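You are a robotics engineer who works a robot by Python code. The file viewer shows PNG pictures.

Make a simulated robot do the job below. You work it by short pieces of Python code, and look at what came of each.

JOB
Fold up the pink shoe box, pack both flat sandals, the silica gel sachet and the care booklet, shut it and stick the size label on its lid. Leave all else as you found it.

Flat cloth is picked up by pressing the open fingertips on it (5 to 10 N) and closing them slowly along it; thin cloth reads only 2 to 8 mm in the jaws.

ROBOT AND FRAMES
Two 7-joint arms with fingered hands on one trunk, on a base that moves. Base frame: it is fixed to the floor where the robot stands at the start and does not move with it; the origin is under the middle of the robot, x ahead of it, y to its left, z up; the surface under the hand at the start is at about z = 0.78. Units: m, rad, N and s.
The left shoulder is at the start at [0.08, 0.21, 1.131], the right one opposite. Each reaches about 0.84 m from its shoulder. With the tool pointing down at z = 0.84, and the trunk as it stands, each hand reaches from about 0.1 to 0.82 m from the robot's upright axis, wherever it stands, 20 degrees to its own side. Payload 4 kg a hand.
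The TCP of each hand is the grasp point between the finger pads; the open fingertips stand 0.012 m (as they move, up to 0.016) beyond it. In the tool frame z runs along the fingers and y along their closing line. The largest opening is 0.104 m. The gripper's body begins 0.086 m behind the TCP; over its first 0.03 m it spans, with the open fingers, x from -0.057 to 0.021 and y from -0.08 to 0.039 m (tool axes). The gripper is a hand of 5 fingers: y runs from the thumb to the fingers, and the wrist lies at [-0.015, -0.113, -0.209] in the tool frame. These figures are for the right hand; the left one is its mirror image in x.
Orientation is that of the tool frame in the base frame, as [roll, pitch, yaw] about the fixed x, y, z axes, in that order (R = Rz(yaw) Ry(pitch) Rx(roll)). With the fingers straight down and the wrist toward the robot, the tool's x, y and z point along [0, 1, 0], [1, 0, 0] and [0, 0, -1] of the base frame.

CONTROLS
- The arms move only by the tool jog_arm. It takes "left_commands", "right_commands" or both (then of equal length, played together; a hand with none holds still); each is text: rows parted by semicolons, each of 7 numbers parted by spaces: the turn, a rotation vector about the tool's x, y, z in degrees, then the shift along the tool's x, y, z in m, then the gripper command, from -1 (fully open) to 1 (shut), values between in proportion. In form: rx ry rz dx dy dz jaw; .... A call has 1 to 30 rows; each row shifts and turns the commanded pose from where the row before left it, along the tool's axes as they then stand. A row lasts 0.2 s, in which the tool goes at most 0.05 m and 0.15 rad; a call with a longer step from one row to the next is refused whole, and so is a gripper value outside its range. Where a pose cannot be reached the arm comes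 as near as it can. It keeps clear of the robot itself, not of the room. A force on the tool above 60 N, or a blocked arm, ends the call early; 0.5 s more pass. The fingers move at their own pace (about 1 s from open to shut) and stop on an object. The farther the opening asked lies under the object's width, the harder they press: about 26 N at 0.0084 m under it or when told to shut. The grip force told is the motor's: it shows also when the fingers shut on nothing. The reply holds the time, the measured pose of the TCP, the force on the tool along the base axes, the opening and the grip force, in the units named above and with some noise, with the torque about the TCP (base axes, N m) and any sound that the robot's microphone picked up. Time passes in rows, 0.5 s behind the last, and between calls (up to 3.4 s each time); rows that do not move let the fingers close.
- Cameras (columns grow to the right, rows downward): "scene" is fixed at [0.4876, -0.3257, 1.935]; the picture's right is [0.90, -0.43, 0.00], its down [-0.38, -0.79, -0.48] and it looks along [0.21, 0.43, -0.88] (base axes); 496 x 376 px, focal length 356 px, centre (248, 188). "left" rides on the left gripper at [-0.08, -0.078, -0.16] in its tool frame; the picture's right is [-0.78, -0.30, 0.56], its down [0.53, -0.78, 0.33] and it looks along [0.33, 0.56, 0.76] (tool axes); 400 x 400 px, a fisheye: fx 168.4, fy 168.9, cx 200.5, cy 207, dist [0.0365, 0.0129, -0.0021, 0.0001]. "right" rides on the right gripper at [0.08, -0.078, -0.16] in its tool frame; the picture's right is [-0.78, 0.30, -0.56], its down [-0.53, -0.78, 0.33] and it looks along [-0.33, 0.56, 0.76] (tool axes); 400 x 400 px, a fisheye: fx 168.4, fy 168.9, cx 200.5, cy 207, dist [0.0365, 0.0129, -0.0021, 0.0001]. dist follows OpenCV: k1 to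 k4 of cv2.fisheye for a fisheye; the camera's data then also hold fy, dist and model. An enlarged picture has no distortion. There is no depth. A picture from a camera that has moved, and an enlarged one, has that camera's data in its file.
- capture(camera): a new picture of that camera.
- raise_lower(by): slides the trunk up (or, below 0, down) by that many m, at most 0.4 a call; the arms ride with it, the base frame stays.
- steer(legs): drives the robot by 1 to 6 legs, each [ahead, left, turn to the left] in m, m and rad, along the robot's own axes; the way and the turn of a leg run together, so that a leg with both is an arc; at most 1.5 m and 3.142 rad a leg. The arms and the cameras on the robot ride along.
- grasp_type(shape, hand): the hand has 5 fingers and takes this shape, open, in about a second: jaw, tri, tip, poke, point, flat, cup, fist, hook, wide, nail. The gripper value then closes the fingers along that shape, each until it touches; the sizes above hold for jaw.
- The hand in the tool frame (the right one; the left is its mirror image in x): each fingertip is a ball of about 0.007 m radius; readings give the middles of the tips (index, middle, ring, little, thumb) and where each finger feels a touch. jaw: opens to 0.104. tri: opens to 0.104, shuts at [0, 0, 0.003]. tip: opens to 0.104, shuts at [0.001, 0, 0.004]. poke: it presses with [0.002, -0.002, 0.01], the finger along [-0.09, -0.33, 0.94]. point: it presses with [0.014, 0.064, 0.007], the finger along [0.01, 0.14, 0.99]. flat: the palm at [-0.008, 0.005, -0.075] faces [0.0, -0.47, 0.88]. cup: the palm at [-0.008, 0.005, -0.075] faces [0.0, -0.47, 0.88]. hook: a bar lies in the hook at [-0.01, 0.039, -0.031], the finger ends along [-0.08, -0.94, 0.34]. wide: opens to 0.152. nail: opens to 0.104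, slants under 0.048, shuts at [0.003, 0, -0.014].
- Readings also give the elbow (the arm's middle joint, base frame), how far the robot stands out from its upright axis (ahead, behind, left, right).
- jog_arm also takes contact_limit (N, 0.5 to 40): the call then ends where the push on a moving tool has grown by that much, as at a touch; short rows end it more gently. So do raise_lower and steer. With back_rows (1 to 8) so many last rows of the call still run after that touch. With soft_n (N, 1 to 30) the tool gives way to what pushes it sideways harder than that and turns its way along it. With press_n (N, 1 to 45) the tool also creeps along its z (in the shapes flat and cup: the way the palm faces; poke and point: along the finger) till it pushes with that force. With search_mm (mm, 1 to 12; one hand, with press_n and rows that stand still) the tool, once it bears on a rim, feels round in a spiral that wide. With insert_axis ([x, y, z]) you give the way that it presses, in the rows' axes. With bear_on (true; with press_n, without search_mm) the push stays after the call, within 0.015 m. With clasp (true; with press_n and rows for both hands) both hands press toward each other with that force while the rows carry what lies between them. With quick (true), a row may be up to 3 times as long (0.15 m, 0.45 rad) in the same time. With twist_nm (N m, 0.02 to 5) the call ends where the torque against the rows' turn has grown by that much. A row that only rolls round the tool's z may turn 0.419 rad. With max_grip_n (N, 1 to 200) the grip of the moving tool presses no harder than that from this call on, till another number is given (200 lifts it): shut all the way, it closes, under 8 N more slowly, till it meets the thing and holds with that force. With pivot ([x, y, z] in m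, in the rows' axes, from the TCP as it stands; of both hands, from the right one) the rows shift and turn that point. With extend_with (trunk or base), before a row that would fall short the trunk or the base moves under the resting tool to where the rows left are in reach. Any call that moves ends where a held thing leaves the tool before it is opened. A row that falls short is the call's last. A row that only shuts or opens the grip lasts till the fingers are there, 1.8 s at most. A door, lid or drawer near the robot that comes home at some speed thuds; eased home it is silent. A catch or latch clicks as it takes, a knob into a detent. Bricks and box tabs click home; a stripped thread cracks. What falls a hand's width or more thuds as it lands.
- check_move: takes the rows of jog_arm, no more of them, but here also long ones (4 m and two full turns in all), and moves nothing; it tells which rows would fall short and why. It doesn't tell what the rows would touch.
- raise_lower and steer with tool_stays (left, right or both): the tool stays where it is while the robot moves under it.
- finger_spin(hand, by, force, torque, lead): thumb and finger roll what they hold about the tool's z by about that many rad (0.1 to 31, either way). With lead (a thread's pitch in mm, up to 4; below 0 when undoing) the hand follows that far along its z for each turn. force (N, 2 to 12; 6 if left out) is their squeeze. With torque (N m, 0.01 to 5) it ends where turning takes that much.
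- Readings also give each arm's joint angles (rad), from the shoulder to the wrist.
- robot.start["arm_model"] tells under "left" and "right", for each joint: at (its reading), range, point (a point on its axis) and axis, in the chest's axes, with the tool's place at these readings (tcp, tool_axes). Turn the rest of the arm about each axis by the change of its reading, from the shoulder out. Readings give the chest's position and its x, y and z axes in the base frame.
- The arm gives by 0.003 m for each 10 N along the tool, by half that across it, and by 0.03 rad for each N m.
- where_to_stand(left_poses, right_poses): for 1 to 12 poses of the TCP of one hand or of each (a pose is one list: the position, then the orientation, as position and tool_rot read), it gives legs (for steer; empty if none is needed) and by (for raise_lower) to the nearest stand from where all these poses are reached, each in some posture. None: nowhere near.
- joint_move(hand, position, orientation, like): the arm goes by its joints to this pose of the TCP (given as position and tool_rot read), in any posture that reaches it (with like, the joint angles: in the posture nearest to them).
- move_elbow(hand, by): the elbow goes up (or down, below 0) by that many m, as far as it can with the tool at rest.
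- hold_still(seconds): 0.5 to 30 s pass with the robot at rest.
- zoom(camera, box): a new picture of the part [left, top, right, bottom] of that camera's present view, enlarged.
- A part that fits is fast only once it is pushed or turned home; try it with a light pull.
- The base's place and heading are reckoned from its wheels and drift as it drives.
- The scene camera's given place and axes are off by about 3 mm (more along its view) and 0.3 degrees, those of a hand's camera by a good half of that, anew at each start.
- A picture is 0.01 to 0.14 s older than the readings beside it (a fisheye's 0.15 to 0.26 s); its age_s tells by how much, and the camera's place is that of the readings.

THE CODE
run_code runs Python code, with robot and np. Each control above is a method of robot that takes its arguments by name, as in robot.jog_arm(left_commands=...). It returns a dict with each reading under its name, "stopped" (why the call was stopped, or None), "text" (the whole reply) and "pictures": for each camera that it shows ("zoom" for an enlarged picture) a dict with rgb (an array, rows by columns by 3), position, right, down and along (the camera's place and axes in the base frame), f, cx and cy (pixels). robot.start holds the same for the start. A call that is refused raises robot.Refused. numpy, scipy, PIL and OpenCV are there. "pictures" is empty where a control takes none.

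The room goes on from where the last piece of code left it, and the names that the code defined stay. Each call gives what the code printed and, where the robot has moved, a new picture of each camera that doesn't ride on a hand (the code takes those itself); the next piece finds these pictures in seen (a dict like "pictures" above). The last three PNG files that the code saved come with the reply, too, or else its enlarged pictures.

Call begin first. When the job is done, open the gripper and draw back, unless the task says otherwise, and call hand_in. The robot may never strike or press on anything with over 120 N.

Request:
begin()

```text
The code runs in /workdir/runs/start0.
clock: 0.0
left_position: [0.3203, 0.4022, 1.0405]
left_tool_rot: [-3.141, 0.002, 1.57]
left_wrist_force: [0.4, 0.1, -0.3]
left_moment: [0.0, -0.03, 0.01]
left_finger_gap: 0.104
left_grasp_force: 0.2
left_shape: jaw
left_fingertips: [[-0.0066, 0.0575, 0.0024], [0.011, 0.0583, 0.0038], [0.0277, 0.0595, -0.0002], [0.0437, 0.0571, -0.0186], [-0.0001, -0.0602, 0.0017]]
left_joint angles: [-1.524, -1.161, 2.527, 2.079, 1.433, -1.95, 0.15]
left_elbow: [0.0553, 0.4787, 0.9953]
right_position: [0.5592, 0.0183, 1.0004]
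right_tool_rot: [-3.141, 0.004, 1.57]
right_wrist_force: [0.0, -0.5, 0.3]
right_moment: [0.0, 0.01, 0.01]
right_finger_gap: 0.1033
right_grasp_force: 0.1
right_shape: jaw
right_fingertips: [[0.0063, 0.0579, 0.0034], [-0.011, 0.0593, 0.0043], [-0.028, 0.0589, 0.0], [-0.0427, 0.0567, -0.0181], [-0.0001, -0.0593, 0.0019]]
right_joint angles: [-0.182, 1.131, -0.541, 1.424, 0.159, -1.902, 0.675]
right_elbow: [0.3406, -0.1715, 0.9872]
trunk travel left (down, up): [-0.506, 0.334]
robot x, y, heading: [0.0024, 0.0017, 0.003]
stands out: [0.635, 0.27, 0.544, 0.284]
chest position: [0.0016, 0.0013, 1.1307]
chest axes: [[1.0, 0.0, -0.0022], [0.0, 1.0, -0.0015], [0.0022, 0.0015, 1.0]]
at 0 s; pictures: scene
```

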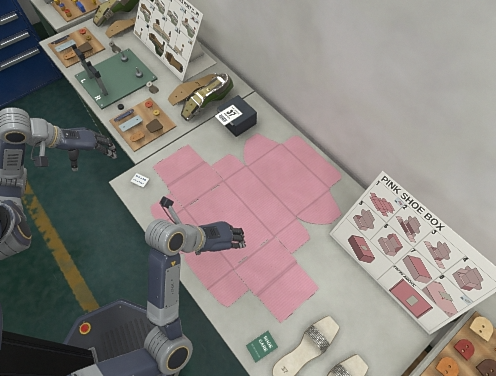

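```python
from PIL import Image
import json
def save(p,name):
    Image.fromarray(np.asarray(p['rgb']).astype(np.uint8)).save(name)
print({k:(v if k not in('pictures','text','arm_model') else '...') for k,v in robot.start.items()})
print(robot.start['arm_model'])
r=robot.zoom(camera='scene',box=[325,165,496,340]); save(r['pictures']['zoom'],'z1.png')
print({k:v for k,v in r['pictures']['zoom'].items() if k!='rgb'}, r['pictures']['zoom']['rgb'].shape)
r=robot.zoom(camera='scene',box=[130,110,360,340]); save(r['pictures']['zoom'],'z2.png')
r=robot.zoom(camera='scene',box=[230,250,400,376]); save(r['pictures']['zoom'],'z3.png')
```

```text
{'stopped': None, 'text': '...', 'clock': 0.0, 'left_position': [0.3203, 0.4022, 1.0405], 'left_tool_rot': [-3.141, 0.002, 1.57], 'left_wrist_force': [0.4, 0.1, -0.3], 'left_moment': [0.0, -0.03, 0.01], 'left_finger_gap': 0.104, 'left_grasp_force': 0.2, 'left_shape': 'jaw', 'left_fingertips': [[-0.0066, 0.0575, 0.0024], [0.011, 0.0583, 0.0038], [0.0277, 0.0595, -0.0002], [0.0437, 0.0571, -0.0186], [-0.0001, -0.0602, 0.0017]], 'left_joint angles': [-1.524, -1.161, 2.527, 2.079, 1.433, -1.95, 0.15], 'left_elbow': [0.0553, 0.4787, 0.9953], 'right_position': [0.5592, 0.0183, 1.0004], 'right_tool_rot': [-3.141, 0.004, 1.57], 'right_wrist_force': [0.0, -0.5, 0.3], 'right_moment': [0.0, 0.01, 0.01], 'right_finger_gap': 0.1033, 'right_grasp_force': 0.1, 'right_shape': 'jaw', 'right_fingertips': [[0.0063, 0.0579, 0.0034], [-0.011, 0.0593, 0.0043], [-0.028, 0.0589, 0.0], [-0.0427, 0.0567, -0.0181], [-0.0001, -0.0593, 0.0019]], 'right_joint angles': [-0.182, 1.131, -0.541, 1.424, 0.159, -1.902, 0.675], 'right_elbow': [0.3406, -0.1715, 0.9872], 'trunk travel left (down, up)': [-0.506, 0.334], 'robot x, y, heading': [0.0024, 0.0017, 0.003], 'stands out':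 [0.635, 0.27, 0.544, 0.284], 'chest position': [0.0016, 0.0013, 1.1307], 'chest axes': [[1.0, 0.0, -0.0022], [0.0, 1.0, -0.0015], [0.0022, 0.0015, 1.0]], 'pictures': '...', 'arm_model': '...'}
{'left': {'at': [-1.52367, -1.16029, 2.52706, 2.07939, 1.43204, -1.95006, 0.14992], 'range': [[-1.8675, 1.8675], [-1.15192, 2.16421], [-2.56563, 2.56563], [0.03491, 2.56563], [-2.86234, 2.86234], [-2.00713, 2.00713], [-3.00197, 3.00197]], 'point': [[0.0774, 0.2082, 0.0706], [0.0775, 0.2083, 0.0006], [0.0737, 0.2908, -0.0352], [0.0536, 0.4763, -0.1338], [0.0978, 0.4435, -0.0526], [0.2016, 0.4151, 0.1207], [0.2439, 0.4152, 0.0649]], 'axis': [[-0.0022, -0.0015, 1.0], [-0.9989, -0.0472, -0.0022], [0.0424, -0.9165, 0.3978], [0.8281, -0.1906, -0.5272], [-0.5089, 0.1391, -0.8495], [-0.1185, -0.9888, -0.0909], [-0.6037, -0.001, 0.7972]], 'slides': [False, False, False, False, False, False, False], 'tcp': [0.3156, 0.4003, -0.0883], 'tool_axes': [[-0.0006, 1.0, 0.0007], [1.0, 0.0006, 0.0023], [0.0023, 0.0007, -1.0]]}, 'right': {'at': [-0.18221, 1.13167, -0.5414, 1.42384, 0.1583, -1.90258, 0.67492], 'range': [[-1.8675, 1.8675], [-1.15192, 2.16421], [-2.56563, 2.56563], [0.03491, 2.56563], [-2.86234, 2.86234], [-2.00713, 2.00713], [-3.00197, 3.00197]], 'point': [[0.0774, -0.2118, 0.07], [0.0775, -0.2117, 0.0], [0.1577, -0.1968, -0.0381], [0.3396, -0.1737, -0.1425], [0.3602, -0.1187, -0.064], [0.44, 0.0016, 0.0802], [0.4823, 0.0017, 0.0244]], 'axis': [[0.0022, 0.0015, -1.0], [0.1813, -0.9834, -0.001], [0.891, 0.1647, -0.423], [0.3698, -0.8038, 0.466], [0.3909, 0.5897, 0.7068], [0.498, -0.7812, 0.3763], [0.6045, 0.0016, -0.7966]], 'slides': [False, False, False, False, False, False, False], 'tcp': [0.5542, 0.017, -0.1286], 'tool_axes': [[-0.0004, 1.0, 0.0017], [1.0, 0.0004, 0.0034], [0.0034, 0.0017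, -1.0]]}}
{'position': array([ 0.4876, -0.3257,  1.935 ]), 'right': array([ 0.903 , -0.4296,  0.    ]), 'down': array([-0.3768, -0.7922, -0.48  ]), 'along': array([ 0.2062,  0.4335, -0.8773]), 'f': 764.9, 'cx': -36.8, 'cy': 49.4, 'age_s': 0.081} (376, 496, 3)
at 0 s; pictures: z1.png, z2.png, z3.png
```

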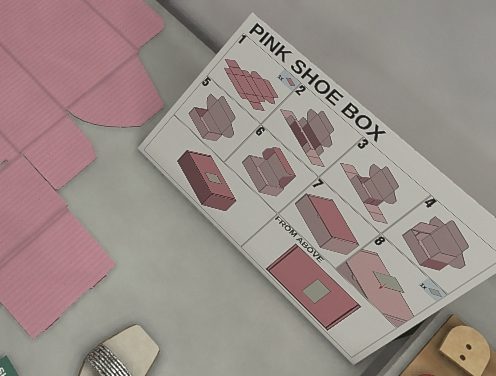

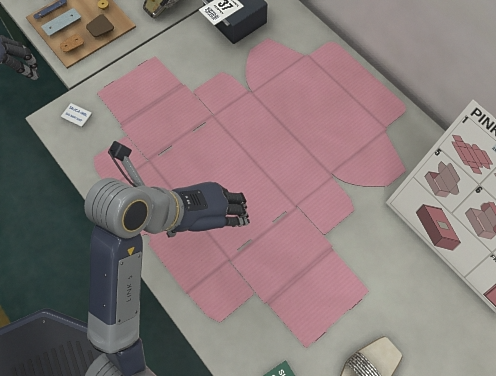

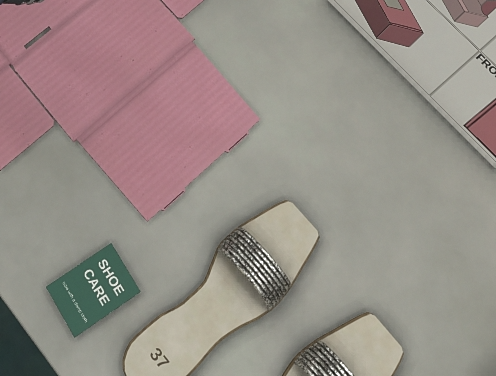

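```python
def Z(cam,box,name,up=2):
    r=robot.zoom(camera=cam,box=box); p=r['pictures']['zoom']
    im=Image.fromarray(p['rgb']); im=im.resize((im.width*up,im.height*up),Image.LANCZOS); im.save(name); return p
Z('scene',[345,180,425,240],'z1.png')
Z('scene',[385,215,496,298],'z2.png')
Z('scene',[340,225,450,325],'z3.png')
```

```text
at 0 s; pictures: z1.png, z2.png, z3.png
```

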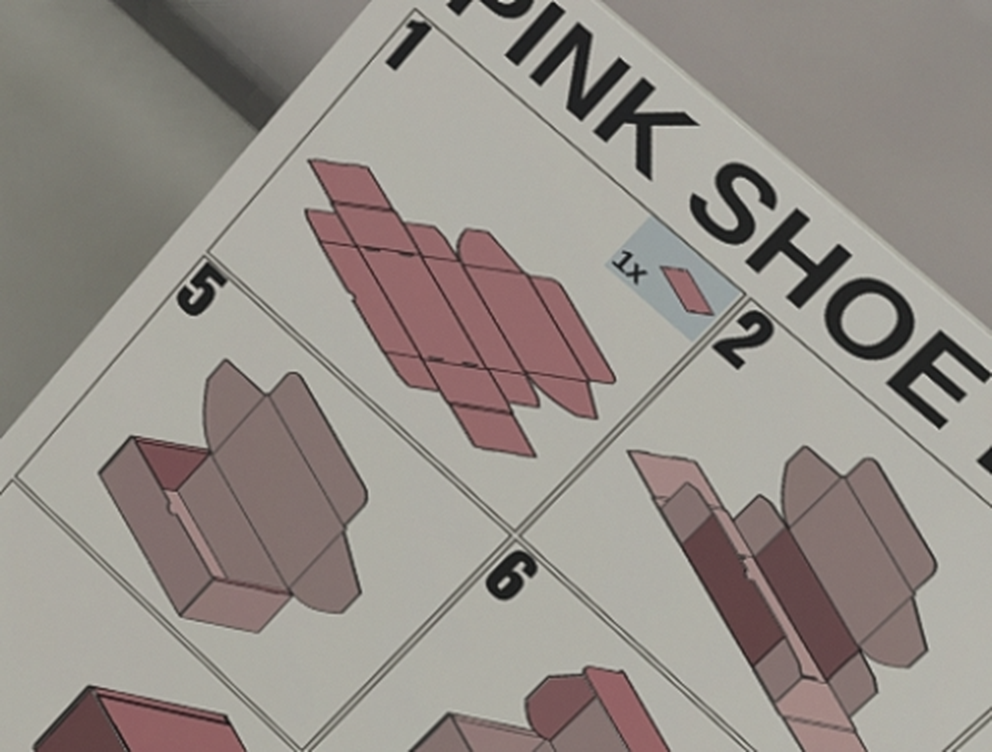

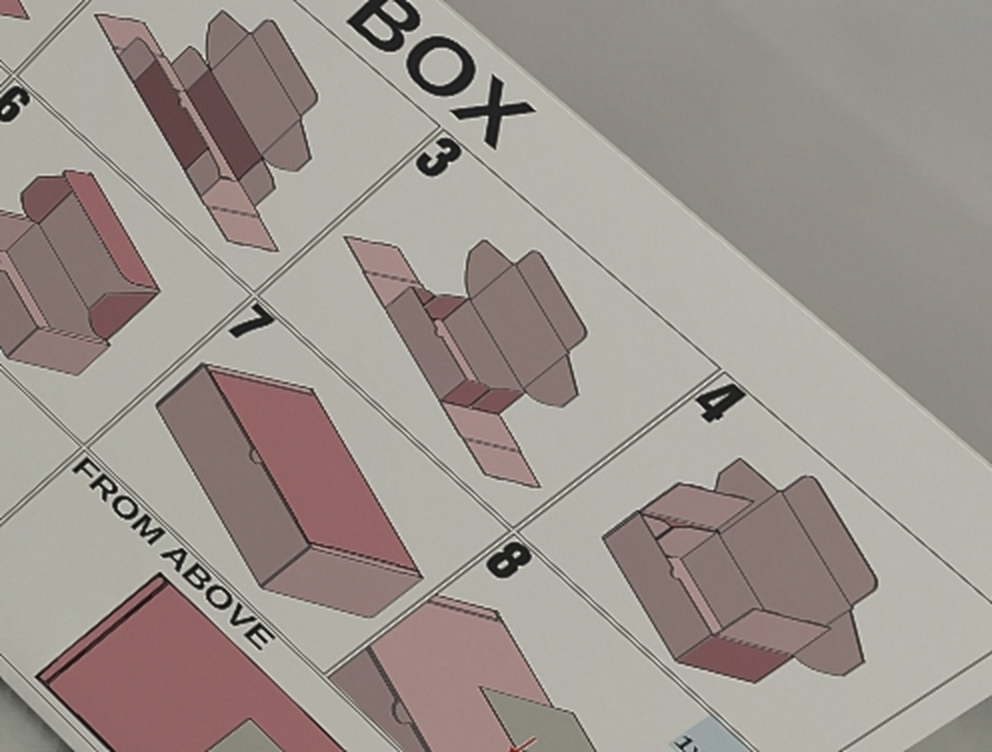

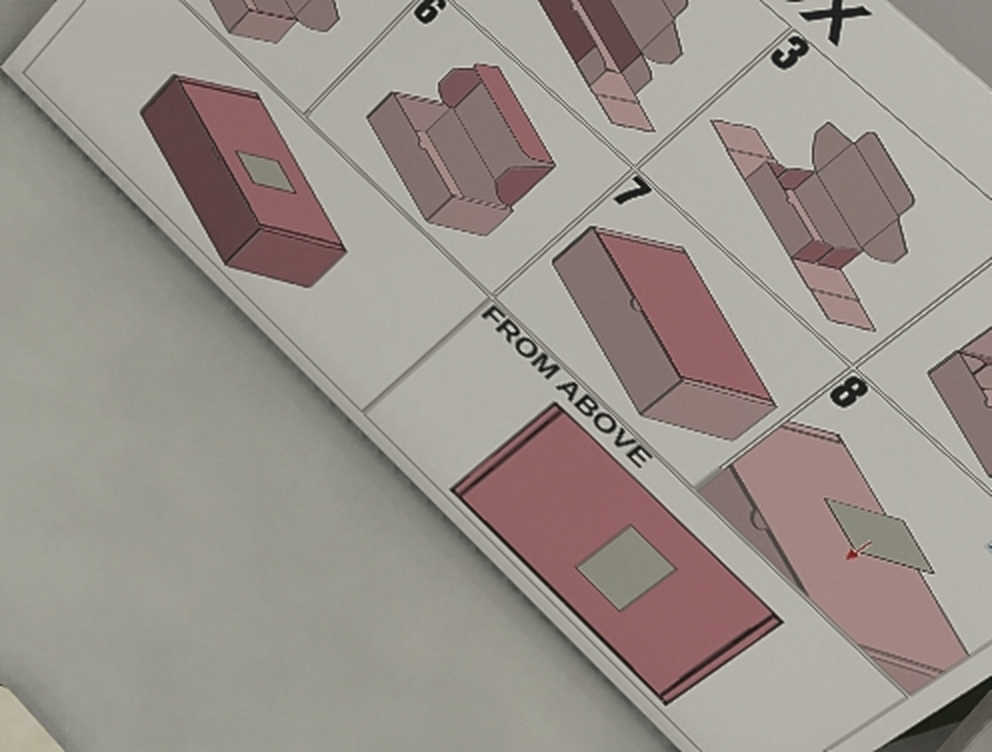

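```python
Z('scene',[195,85,275,146],'z1.png')
Z('scene',[410,265,490,326],'z2.png')
Z('scene',[100,140,200,216],'z3.png')
```

```text
at 0 s; pictures: z1.png, z2.png, z3.png
```

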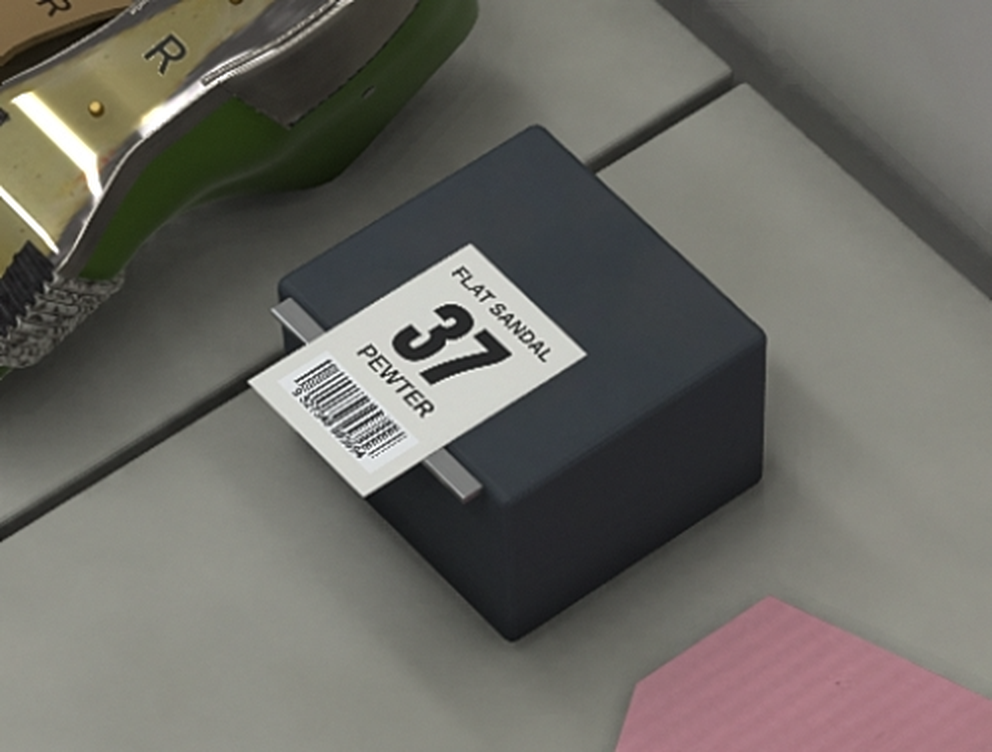

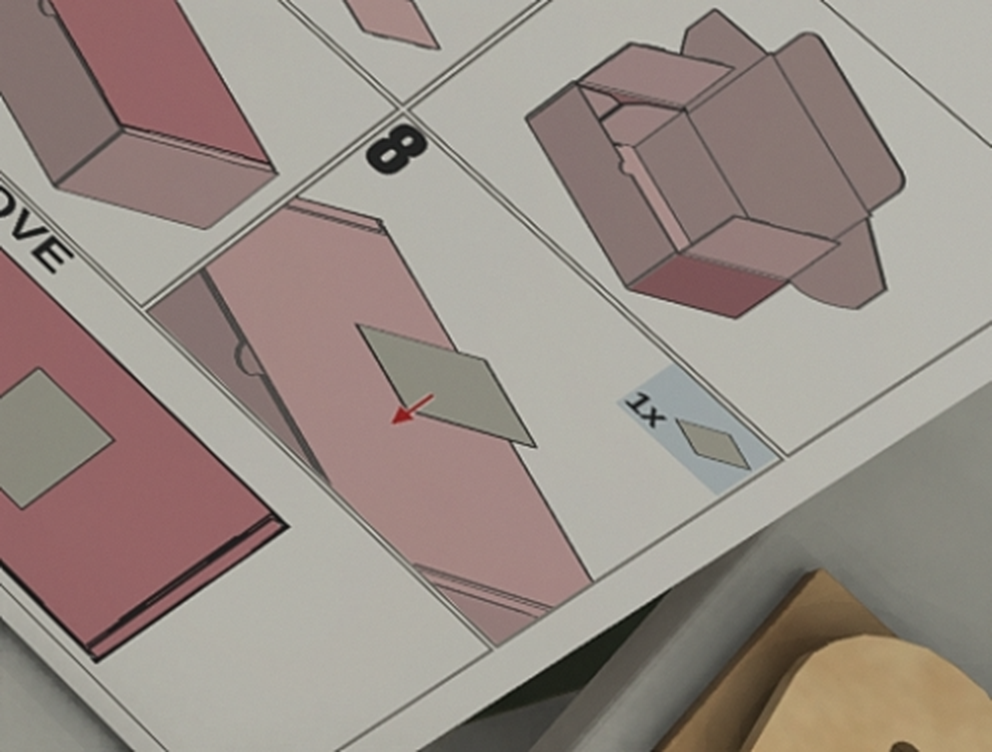

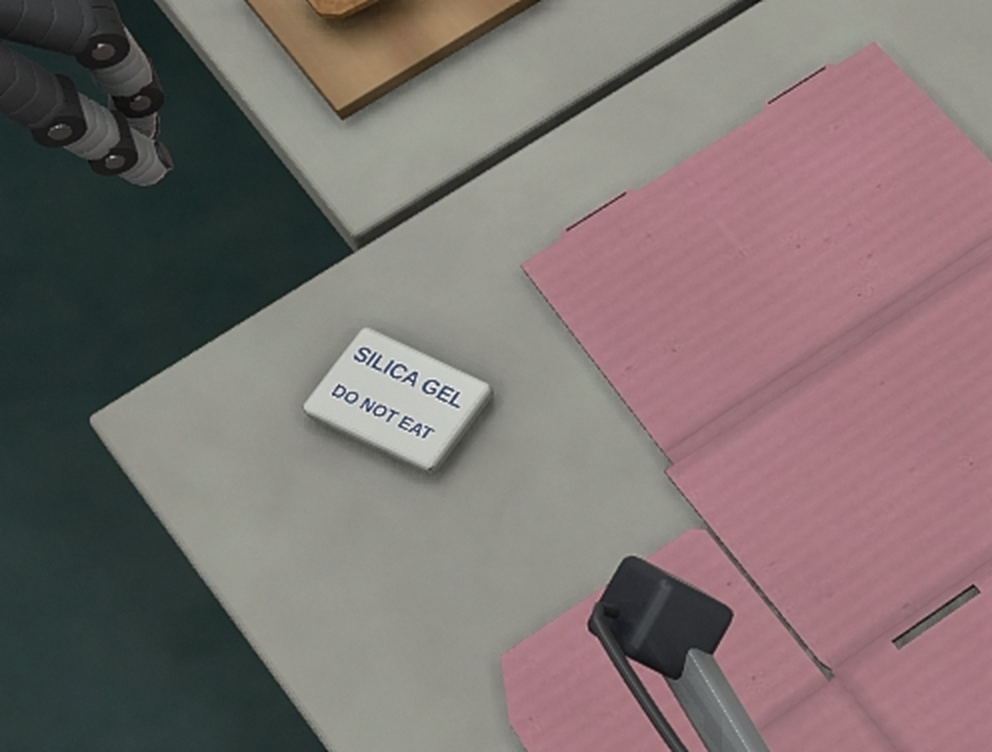

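```python
import cv2, time
from scipy.spatial.transform import Rotation as Rot, Slerp
np.set_printoptions(precision=4,suppress=True,linewidth=160)
S={'last':robot.start}
JAW={'left':-1.0,'right':-1.0}
def upd(r):
    if 'left_position' in r: S['last']=r
    return r
def pose(h):
    r=S['last']; return np.array(r[h+'_position']), Rot.from_euler('xyz',r[h+'_tool_rot']).as_matrix()
def st(r=None,hands=('left','right')):
    r=r or S['last']
    print('t',r['clock'],'stopped',r['stopped'])
    for h in hands:
        print(' ',h,'p',r[h+'_position'],'rpy',r[h+'_tool_rot'],'F',r[h+'_wrist_force'],'gap',r[h+'_finger_gap'],'gf',r[h+'_grasp_force'])
def interp(p0,R0,p1,R1,n):
    rv=Rot.from_matrix(R0.T@R1).as_rotvec()
    return [(p0+(p1-p0)*k/n, R0@Rot.from_rotvec(rv*k/n).as_matrix()) for k in range(1,n+1)]
def rows_from(p,R,poses,jaws):
    out=[]
    for (q,Q),j in zip(poses,jaws):
        rv=np.degrees(Rot.from_matrix(R.T@Q).as_rotvec()); d=R.T@(q-p)
        out.append(' '.join('%.4f'%v for v in rv)+' '+' '.join('%.5f'%v for v in d)+' %.4f'%j)
        p,R=q,Q
    return out
def nsteps(p0,R0,p1,R1,step,astep):
    a=np.linalg.norm(Rot.from_matrix(R0.T@R1).as_rotvec())
    return max(1,int(np.ceil(np.linalg.norm(p1-p0)/step)),int(np.ceil(a/astep)))
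def mv(h,p=None,R=None,jaw=None,step=0.03,astep=0.12,**kw):
    p0,R0=pose(h)
    p=p0 if p is None else np.array(p,float); R=R0 if R is None else R
    if jaw is not None: JAW[h]=jaw
    n=nsteps(p0,R0,p,R,step,astep)
    rows=rows_from(p0,R0,interp(p0,R0,p,R,n),[JAW[h]]*n)
    for i in range(0,n,30):
        r=upd(robot.jog_arm(**{h+'_commands':';'.join(rows[i:i+30])},**kw))
        if r['stopped']: break
    return r
Rdown=np.array([[0,1,0],[1,0,0],[0,0,-1.]]).T
r=mv('right',[0.25,-0.40,1.08],Rdown)
print(r['text'])
print(r.keys(), r['pictures'].keys())
```

```text
clock: 4.1
left_position: [0.3191, 0.4021, 1.0406]
left_tool_rot: [-3.14, 0.002, 1.57]
left_wrist_force: [-0.1, 0.4, 0.5]
left_moment: [-0.05, 0.0, 0.01]
left_finger_gap: 0.104
left_grasp_force: 0.0
left_shape: jaw
left_fingertips: [[-0.0066, 0.0575, 0.0024], [0.011, 0.0583, 0.0038], [0.0277, 0.0595, -0.0002], [0.0437, 0.0571, -0.0186], [-0.0001, -0.0602, 0.0017]]
left_joint angles: [-1.527, -1.164, 2.524, 2.073, 1.431, -1.948, 0.15]
left_elbow: [0.0567, 0.4783, 0.9989]
right_position: [0.2467, -0.3996, 1.0772]
right_tool_rot: [3.138, -0.001, 1.573]
right_wrist_force: [1.0, -0.5, -0.1]
right_moment: [-0.02, 0.0, 0.02]
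right_finger_gap: 0.1036
right_grasp_force: 0.0
right_shape: jaw
right_fingertips: [[0.0063, 0.0579, 0.0034], [-0.011, 0.0593, 0.0043], [-0.028, 0.0589, 0.0], [-0.0427, 0.0567, -0.0181], [-0.0001, -0.0593, 0.0019]]
right_joint angles: [1.868, 1.293, -0.499, 2.101, 1.772, -1.983, 0.162]
right_elbow: [-0.0122, -0.4785, 1.0334]
right joints allow a turn about the tool's z of: [0.175, -1.571]
trunk travel left (down, up): [-0.506, 0.334]
robot x, y, heading: [0.0024, 0.0017, 0.003]
stands out: [0.396, 0.27, 0.542, 0.542]
chest position: [0.0014, -0.0008, 1.1309]
chest axes: [[1.0, 0.0, -0.0006], [0.0, 1.0, 0.0003], [0.0006, -0.0003, 1.0]]
dict_keys(['stopped', 'text', 'clock', 'left_position', 'left_tool_rot', 'left_wrist_force', 'left_moment', 'left_finger_gap', 'left_grasp_force', 'left_shape', 'left_fingertips', 'left_joint angles', 'left_elbow', 'right_position', 'right_tool_rot', 'right_wrist_force', 'right_moment', 'right_finger_gap', 'right_grasp_force', 'right_shape', 'right_fingertips', 'right_joint angles', 'right_elbow', "right joints allow a turn about the tool's z of", 'trunk travel left (down, up)', 'robot x, y, heading', 'stands out', 'chest position', 'chest axes', 'pictures']) dict_keys([])
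at 4 s; pictures: scene
```

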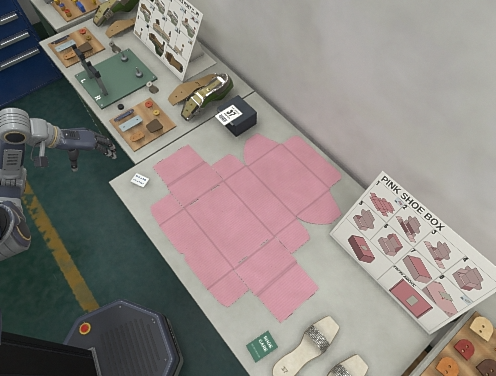

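```python
from PIL import ImageDraw
def proj(p,P):
    P=np.asarray(P,float); d=P-np.array(p['position'])
    x=d@np.array(p['right']); y=d@np.array(p['down']); z=d@np.array(p['along'])
    if p.get('dist') is not None and p.get('model','').startswith('fish'):
        r=np.hypot(x,y); th=np.arctan2(r,z); k=p['dist']
        td=th*(1+k[0]*th**2+k[1]*th**4+k[2]*th**6+k[3]*th**8)
        s=td/np.maximum(r,1e-9)
        return np.stack([p['f']*x*s+p['cx'],p.get('fy',p['f'])*y*s+p['cy']],-1)
    z=np.where(z>1e-6,z,1e-6)
    return np.stack([p['f']*x/z+p['cx'],p.get('fy',p['f'])*y/z+p['cy']],-1)
def ray(p,u,v):
    x=(u-p['cx'])/p['f']; y=(v-p['cy'])/p.get('fy',p['f'])
    if p.get('dist') is not None and p.get('model','').startswith('fish'):
        td=np.hypot(x,y); k=p['dist']; th=td
        for _ in range(20): th=td/(1+k[0]*th**2+k[1]*th**4+k[2]*th**6+k[3]*th**8)
        s=np.sin(th)/max(td,1e-9); d=np.array([x*s,y*s,np.cos(th)])
    else: d=np.array([x,y,1.])
    d=d[0]*np.array(p['right'])+d[1]*np.array(p['down'])+d[2]*np.array(p['along'])
    return np.array(p['position']),d/np.linalg.norm(d)
def onz(p,u,v,z):
    o,d=ray(p,u,v); return o+d*(z-o[2])/d[2]
def tri(obs):
    A=np.zeros((3,3));b=np.zeros(3)
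    for p,u,v in obs:
        o,d=ray(p,u,v); M=np.eye(3)-np.outer(d,d); A+=M;b+=M@o
    X=np.linalg.solve(A,b); return X,[np.round(proj(p,X)-[u,v],1) for p,u,v in obs]
def ortho(pics,xr,yr,z,res,name=None,grid=0.05):
    # picture: up=+x, left=+y
    xs=np.arange(xr[1],xr[0],-res); ys=np.arange(yr[1],yr[0],-res)
    X,Y=np.meshgrid(xs,ys,indexing='ij'); P=np.stack([X,Y,np.full_like(X,z)],-1)
    out=np.zeros(X.shape+(3,),np.uint8); best=np.full(X.shape,-1.)
    for p in pics:
        uv=proj(p,P).astype(np.float32); H,W=p['rgb'].shape[:2]
        m=np.minimum(np.minimum(uv[...,0],W-1-uv[...,0]),np.minimum(uv[...,1],H-1-uv[...,1]))
        im=cv2.remap(p['rgb'],uv[...,0]-0.5,uv[...,1]-0.5,cv2.INTER_CUBIC)
        k=(m>0)&(m>best); out[k]=im[k]; best[k]=m[k]
    im=Image.fromarray(out); d=ImageDraw.Draw(im)
    if grid:
        for x in np.arange(np.ceil(xr[0]/grid)*grid,xr[1],grid):
            v=(xr[1]-x)/res; d.text((2,v-5),'%.2f'%x,fill=(255,255,0))
            for y in np.arange(np.ceil(yr[0]/grid)*grid,yr[1],grid):
                u=(yr[1]-y)/res; d.line([u-3,v,u+3,v],fill=(0,0,255)); d.line([u,v-3,u,v+3],fill=(0,0,255))
        for y in np.arange(np.ceil(yr[0]/grid)*grid,yr[1],grid):
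            u=(yr[1]-y)/res; d.text((u-12,2),'%.2f'%y,fill=(255,255,0))
    if name: im.save(name)
    return out
def zoomp(cam,box): return robot.zoom(camera=cam,box=[int(b) for b in box])['pictures']['zoom']
def mosaic(x0,y0,x1,y1,w=110):
    h=w*376/496; ps=[]
    nx=int(np.ceil((x1-x0-w)/(w*0.9)))+1; ny=int(np.ceil((y1-y0-h)/(h*0.9)))+1
    for u in np.linspace(x0,x1-w,nx):
        for v in np.linspace(y0,y1-h,ny):
            ps.append(zoomp('scene',[u,v,u+w,v+h]))
    return ps
M0=mosaic(100,90,400,376)
print(len(M0))
o=ortho(M0,(0.35,1.05),(-0.65,0.6),0.78,0.001,'o1.png')
o=ortho(M0,(0.38,0.98),(-0.25,0.5),0.78,0.0006,'o2.png')
```

```text
12
at 4 s; pictures: o1.png, o2.png
```

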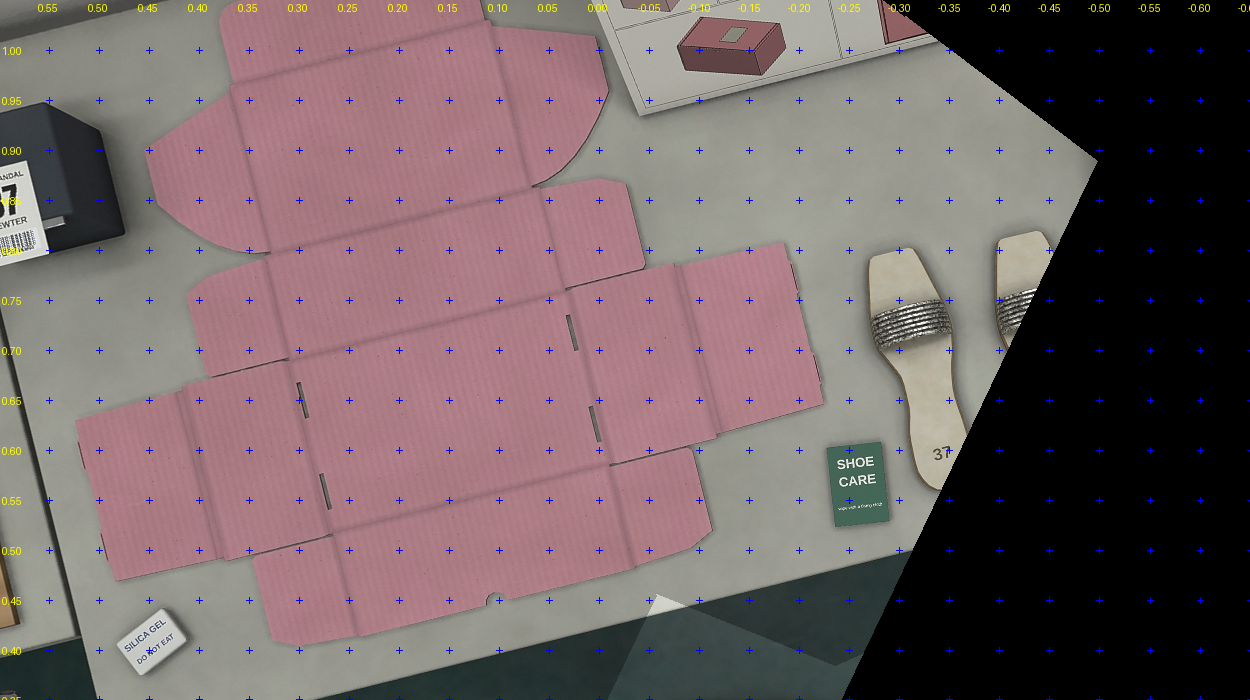

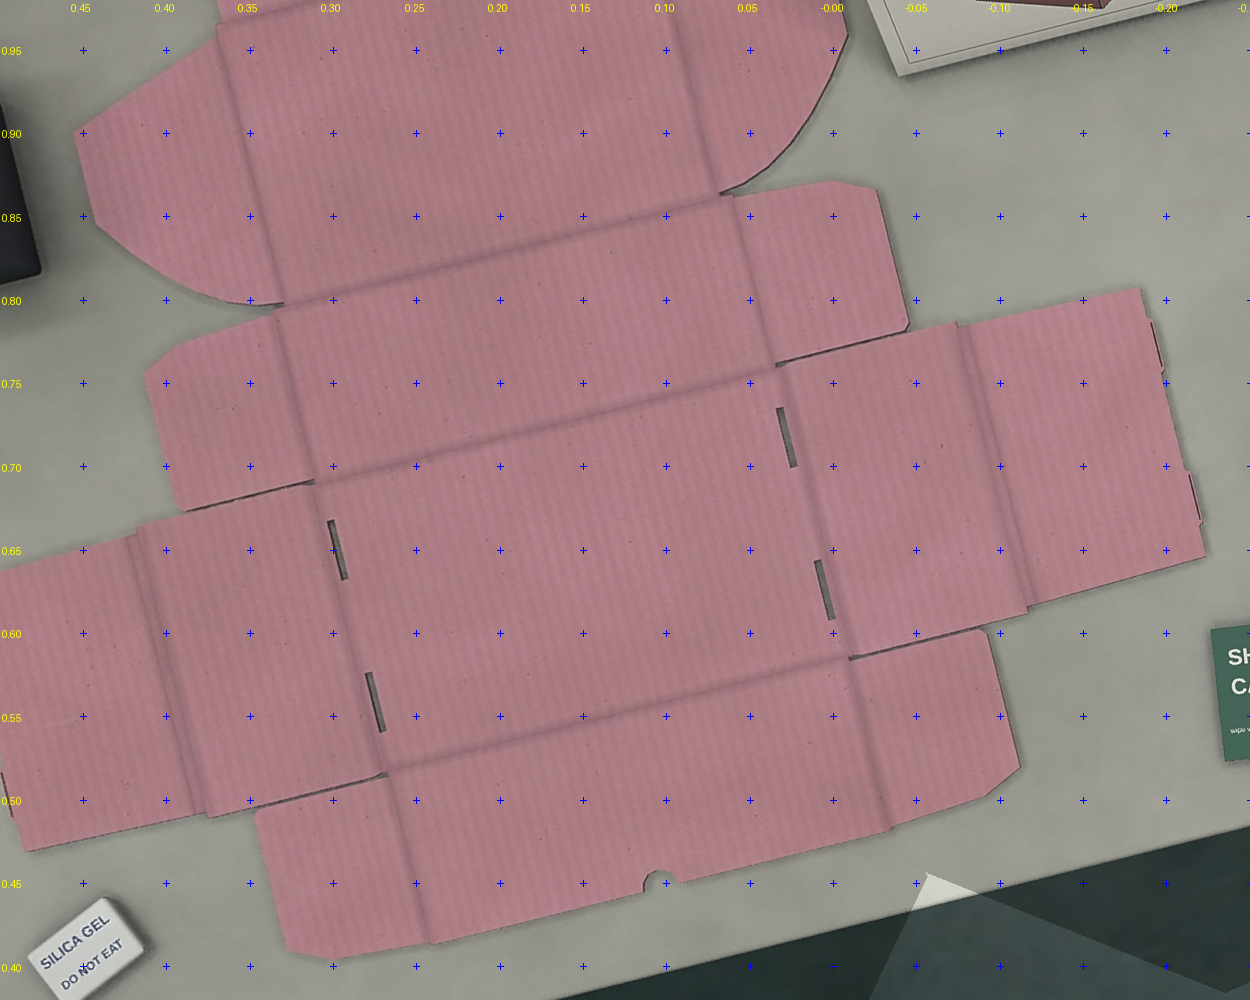

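```python
def cap(cam,name=None,up=2):
    p=robot.capture(camera=cam)['pictures'][cam]
    if name:
        im=Image.fromarray(p['rgb']); im.resize((im.width*up,im.height*up),Image.LANCZOS).save(name)
    return p
pl=cap('left','l.png'); pr=cap('right','r.png')
print({k:v for k,v in pl.items() if k!='rgb'})
# table-aligned ortho
def ortho2(pics,O,ang,ur,vr,z,res,name=None,grid=0.05):
    # frame: a = ahead (up in picture), b = left
    ea=np.array([np.cos(ang),np.sin(ang),0]); eb=np.array([-np.sin(ang),np.cos(ang),0])
    ps=[]
    Rm=np.array([ea,eb,[0,0,1]])
    for p in pics:
        q=dict(p); q['position']=Rm@(np.array(p['position'])-np.array([O[0],O[1],0]))
        for k in('right','down','along'): q[k]=Rm@np.array(p[k])
        ps.append(q)
    return ortho(ps,ur,vr,z,res,name,grid)
O0=np.array([0.6375,0.150]); A0=np.radians(14.2)
o=ortho2(M0,O0,A0,(-0.3,0.55),(-0.65,0.55),0.782,0.001,'o1.png')
```

```text
{'position': array([0.2411, 0.3239, 1.2011]), 'right': array([-0.2962, -0.7768, -0.5556]), 'down': array([-0.7782,  0.5336, -0.3312]), 'along': array([ 0.5538,  0.3343, -0.7627]), 'f': 168.4, 'cx': 200.5, 'cy': 207.0, 'fy': 168.9, 'dist': array([ 0.0365,  0.0129, -0.0021,  0.0001]), 'model': 'fisheye', 'age_s': 0.213}
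at 4 s; pictures: l.png, r.png, o1.png
```

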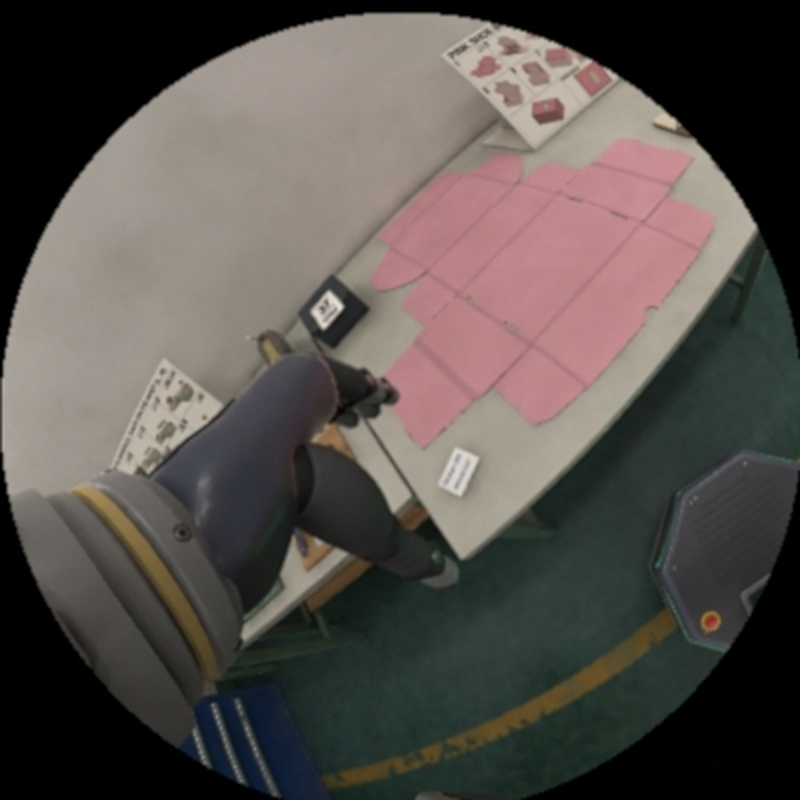

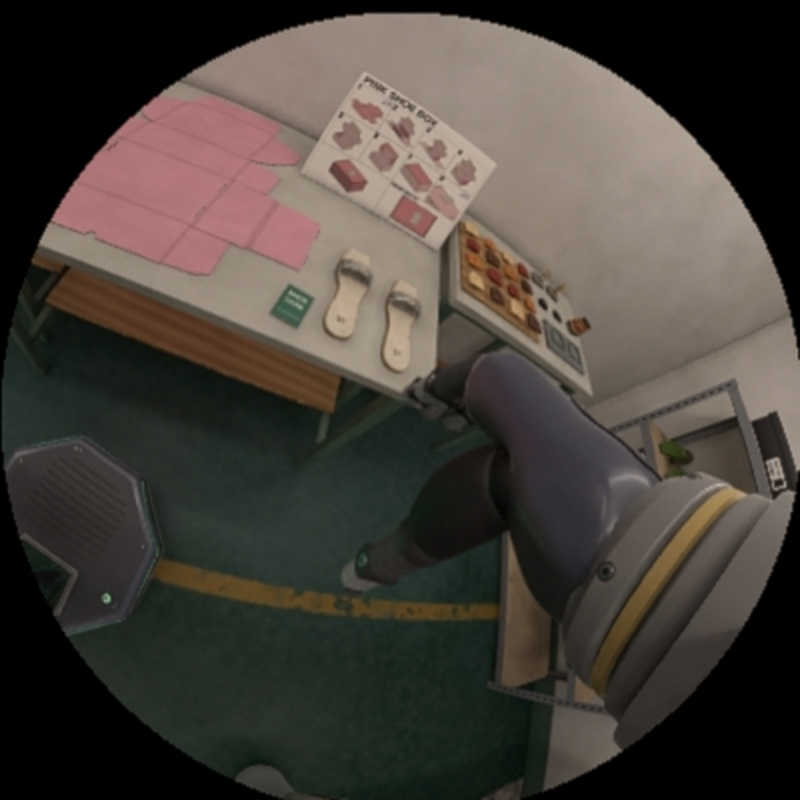

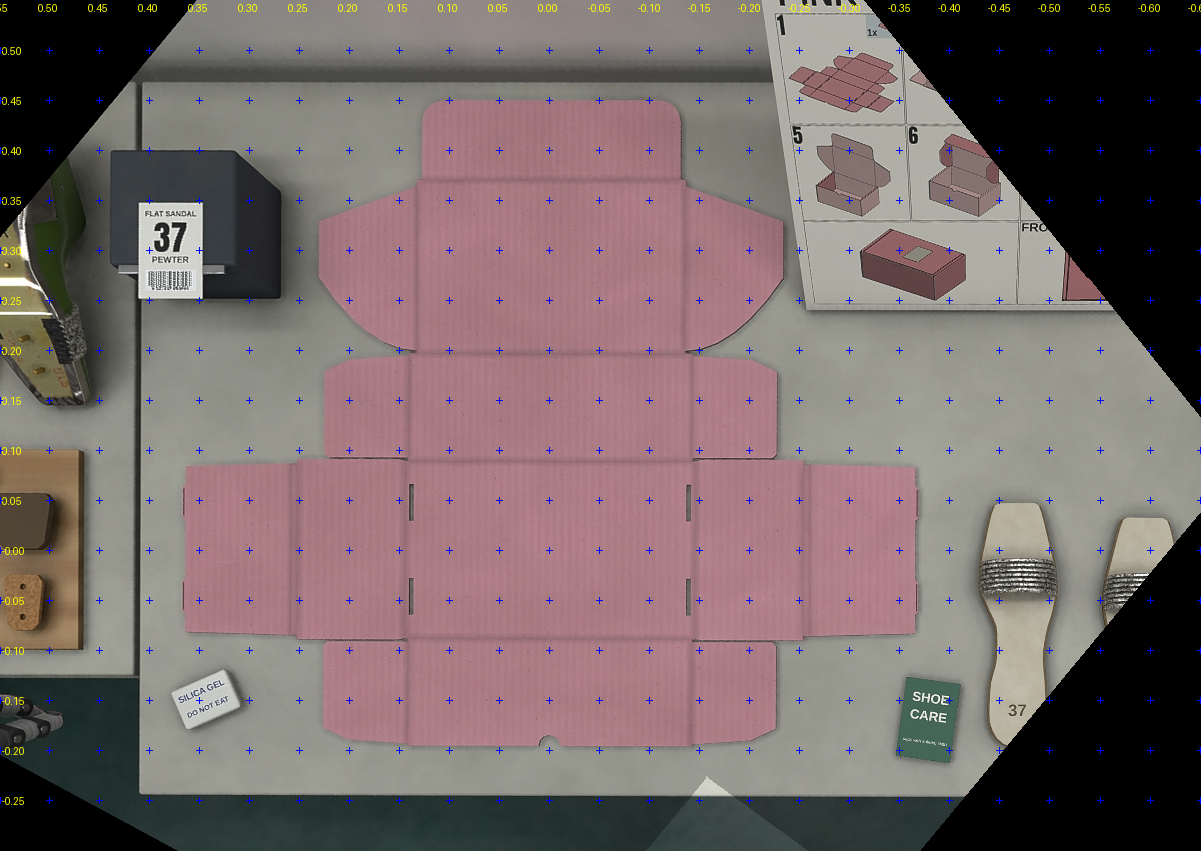

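```python
AM=robot.start['arm_model']
def fk_chest(h,q):
    m=AM[h]; R=np.eye(3); t=np.zeros(3); pts=[]; axs=[]
    for i in range(7):
        a=np.array(m['axis'][i]); a=a/np.linalg.norm(a); p=np.array(m['point'][i])
        pts.append(R@p+t); axs.append(R@a)
        th=q[i]-m['at'][i]; K=np.array([[0,-a[2],a[1]],[a[2],0,-a[0]],[-a[1],a[0],0]])
        Ri=np.eye(3)+np.sin(th)*K+(1-np.cos(th))*K@K
        t=R@(p-Ri@p)+t; R=R@Ri
    return R@np.array(m['tcp'])+t, R@np.array(m['tool_axes']).T, np.array(pts), np.array(axs)
def chest():
    r=S['last']; return np.array(r['chest position']), np.array(r['chest axes']).T
def fk(h,q,ch=None):
    c,C=ch or chest(); p,R,pts,axs=fk_chest(h,q)
    return c+C@p, C@R, pts@C.T+c, axs@C.T
for h in('left','right'):
    p,R,pts,axs=fk(h,S['last'][h+'_joint angles']); print(p,pose(h)[0],Rot.from_matrix(R.T@pose(h)[1]).as_rotvec()); print(pts)
    print('in tool',(pts[4:]-p)@R, axs[6]@R)
def ZC(cam,box,name,up=2):
    p=zoomp(cam,box); im=Image.fromarray(p['rgb']); im.resize((im.width*up,im.height*up),Image.LANCZOS).save(name); return p
ZC('right',[20,40,170,150],'z1.png')
ZC('left',[180,70,370,230],'z2.png')
```

```text
[0.3183 0.4    1.0428] [0.3191 0.4021 1.0406] [ 0.0013 -0.0015  0.001 ]
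[[0.0788 0.2074 1.2015]
 [0.0789 0.2075 1.1315]
 [0.0753 0.2902 1.0961]
 [0.0557 0.4761 0.9982]
 [0.1003 0.4434 1.0793]
 [0.2049 0.4151 1.2521]
 [0.247  0.4151 1.1962]]
in tool [[ 0.0434 -0.218  -0.0364]
 [ 0.015  -0.1135 -0.2093]
 [ 0.0151 -0.0713 -0.1534]] [-0.0001 -0.6019 -0.7986]
[ 0.2453 -0.4018  1.0792] [ 0.2467 -0.3996  1.0772] [ 0.0033 -0.004  -0.0013]
[[ 0.0788 -0.2126  1.2008]
 [ 0.079  -0.2124  1.1308]
 [ 0.0537 -0.2952  1.1059]
 [-0.0131 -0.4808  1.0309]
 [ 0.0335 -0.4473  1.1105]
 [ 0.1304 -0.418   1.2876]
 [ 0.1729 -0.4176  1.2319]]
in tool [[-0.0451 -0.2117 -0.0329]
 [-0.015  -0.1135 -0.2092]
 [-0.015  -0.0714 -0.1533]] [0.     0.6018 0.7987]
at 4 s; pictures: z1.png, z2.png
```

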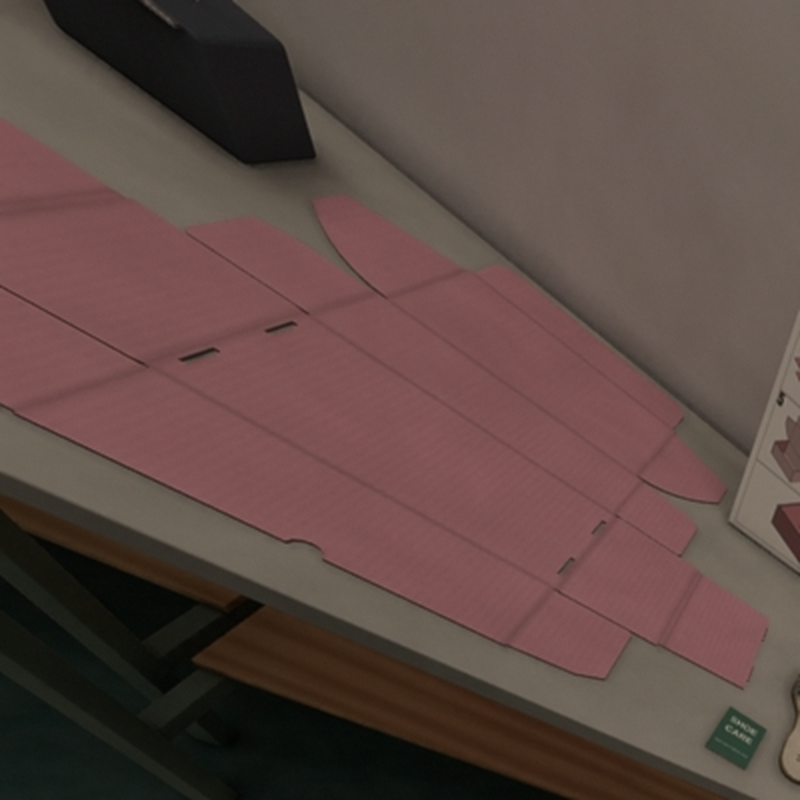

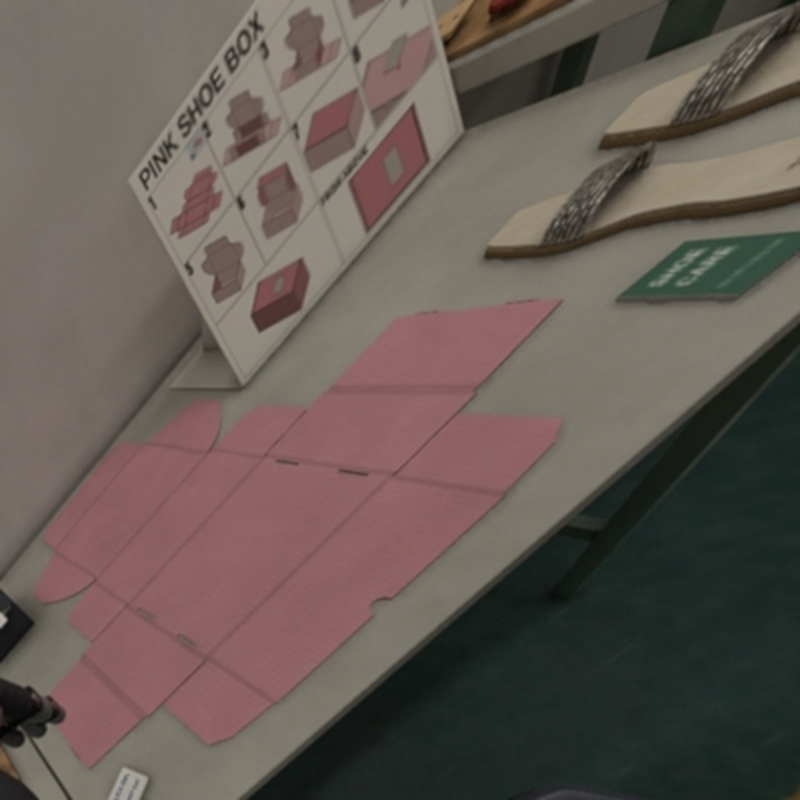

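```python
r=upd(robot.steer(legs=[[0,0,0.245],[0.08,0,0]])); print(r['robot x, y, heading'],r['stopped']); st()
r=upd(robot.raise_lower(by=0.12)); st(); print(r['chest position'])
EA=np.array([np.cos(A0),np.sin(A0),0]); EB=np.array([-np.sin(A0),np.cos(A0),0]); EZ=np.array([0,0,1.])
RT=np.array([EA,EB,EZ]).T; ZT=0.78; OT=np.array([O0[0],O0[1],ZT])
def W(p): return OT+np.asarray(p,float)@RT.T
def T(p): return (np.asarray(p,float)-OT)@RT
print(T(r['chest position']),T(pose('left')[0]),T(pose('right')[0]))
```

```text
[0.0748, 0.021, 0.253] None
t 6.6 stopped None
  left p [0.2887, 0.4893, 1.0405] rpy [-3.138, 0.002, 1.824] F [0.1, -0.2, 0.6] gap 0.104 gf 0.1
  right p [0.4198, -0.3035, 1.0795] rpy [-3.141, -0.004, 1.825] F [-0.9, 0.3, -0.8] gap 0.1036 gf 0.0
t 8.6 stopped None
  left p [0.2896, 0.4899, 1.1597] rpy [-3.138, 0.002, 1.824] F [-0.1, 0.0, -0.1] gap 0.104 gf 0.1
  right p [0.4204, -0.3039, 1.1987] rpy [-3.141, -0.004, 1.825] F [0.3, 0.6, -0.9] gap 0.1036 gf 0.1
[0.0809, 0.0209, 1.2499]
[-0.5713  0.0114  0.4699] [-0.2539  0.4149  0.3797] [-0.3218 -0.3868  0.4187]
at 9 s; pictures: scene
```

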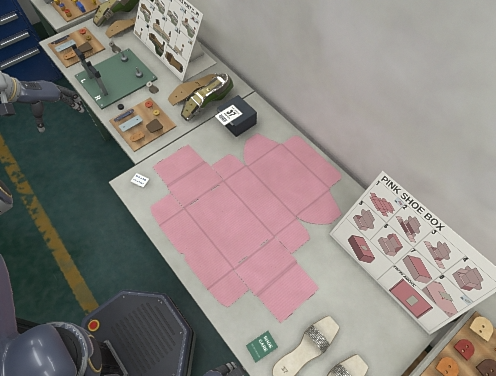

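```python
def unit(v): v=np.asarray(v,float); return v/np.linalg.norm(v)
def ori(z,y):
    z=unit(z); y=np.asarray(y,float); y=unit(y-z*(y@z)); return np.array([np.cross(y,z),y,z]).T
def rot(ax,deg): return Rot.from_rotvec(unit(ax)*np.radians(deg)).as_matrix()
def tp(h):
    p,R=pose(h); return T(p),RT.T@R
def qnow(h): return np.array(S['last'][h+'_joint angles'])
def fkT(h,q,dch=(0,0,0)):
    c,C=chest(); p,R,pts,axs=fk(h,q,(c+RT@np.array(dch,float),C)); return T(p),RT.T@R,T(pts),axs@RT
def ik(h,p,R,q0,dch=(0,0,0),it=80,margin=0.03,center=0.0):
    lim=np.array(AM[h]['range']); lo=lim[:,0]+margin; hi=lim[:,1]-margin; q=np.clip(np.array(q0,float),lo,hi)
    for _ in range(it):
        pp,RR,pts,axs=fkT(h,q,dch)
        e=np.r_[p-pp,0.2*Rot.from_matrix(R@RR.T).as_rotvec()]
        if np.linalg.norm(e)<2e-4 and not center: break
        J=np.vstack([np.cross(axs,pp-pts).T,0.2*axs.T])
        free=np.ones(7,bool)
        for _k in range(3):
            Jf=J*free; Ji=Jf.T@np.linalg.inv(Jf@Jf.T+1e-4*np.eye(6)); dq=Ji@e
            if center:
                u=(q-(lo+hi)/2)/((hi-lo)/2); g=-center*u**5*free; dq=dq+(np.eye(7)-Ji@Jf)@g
            bad=((q<=lo+1e-6)&(dq<0))|((q>=hi-1e-6)&(dq>0))
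            if not (bad&free).any(): break
            free&=~bad
        m=np.abs(dq).max(); dq*=min(1,0.3/max(m,1e-9)); q=np.clip(q+dq,lo,hi)
    pp,RR,pts,axs=fkT(h,q,dch)
    return q,np.linalg.norm(p-pp),np.linalg.norm(Rot.from_matrix(R@RR.T).as_rotvec())
def go(h,p=None,R=None,jaw=None,step=0.03,astep=0.12,**kw):
    return mv(h,None if p is None else W(p),None if R is None else RT@R,jaw,step,astep,**kw)
def chk(h,wps,step=0.04,astep=0.14):
    p0,R0=pose(h); ps=[(W(p),RT@R) for p,R in wps]
    rows=rows_from(p0,R0,ps,[JAW[h]]*len(ps))
    r=robot.check_move(**{h+'_commands':';'.join(rows)}); return r['text']
def s(hands=('left','right')):
    r=S['last']; print('t',r['clock'],'stopped:',r['stopped'], {k:v for k,v in r.items() if 'sound' in k or 'heard' in k})
    for h in hands:
        p,R=tp(h); print(' ',h,'p',p,'z',R[:,2].round(2),'y',R[:,1].round(2),'F',(np.array(r[h+'_wrist_force'])@RT).round(1),'gap',r[h+'_finger_gap'],'gf',r[h+'_grasp_force'],'q',np.round(r[h+'_joint angles'],2),{k:v for k,v in r.items() if k.startswith(h) and 'touch' in k})
Rs=ori([0,1,0],[1,0,0])
print(chk('right',[(np.array([-0.1,-0.05,0.35]),Rs)]))
```

```text
every row is in reach
right fingertips at the last pose, as now bent (base frame): [[0.608, 0.094, 1.137], [0.608, 0.095, 1.12], [0.609, 0.091, 1.103], [0.612, 0.072, 1.088], [0.494, 0.064, 1.131]]
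at 9 s; pictures: scene
```

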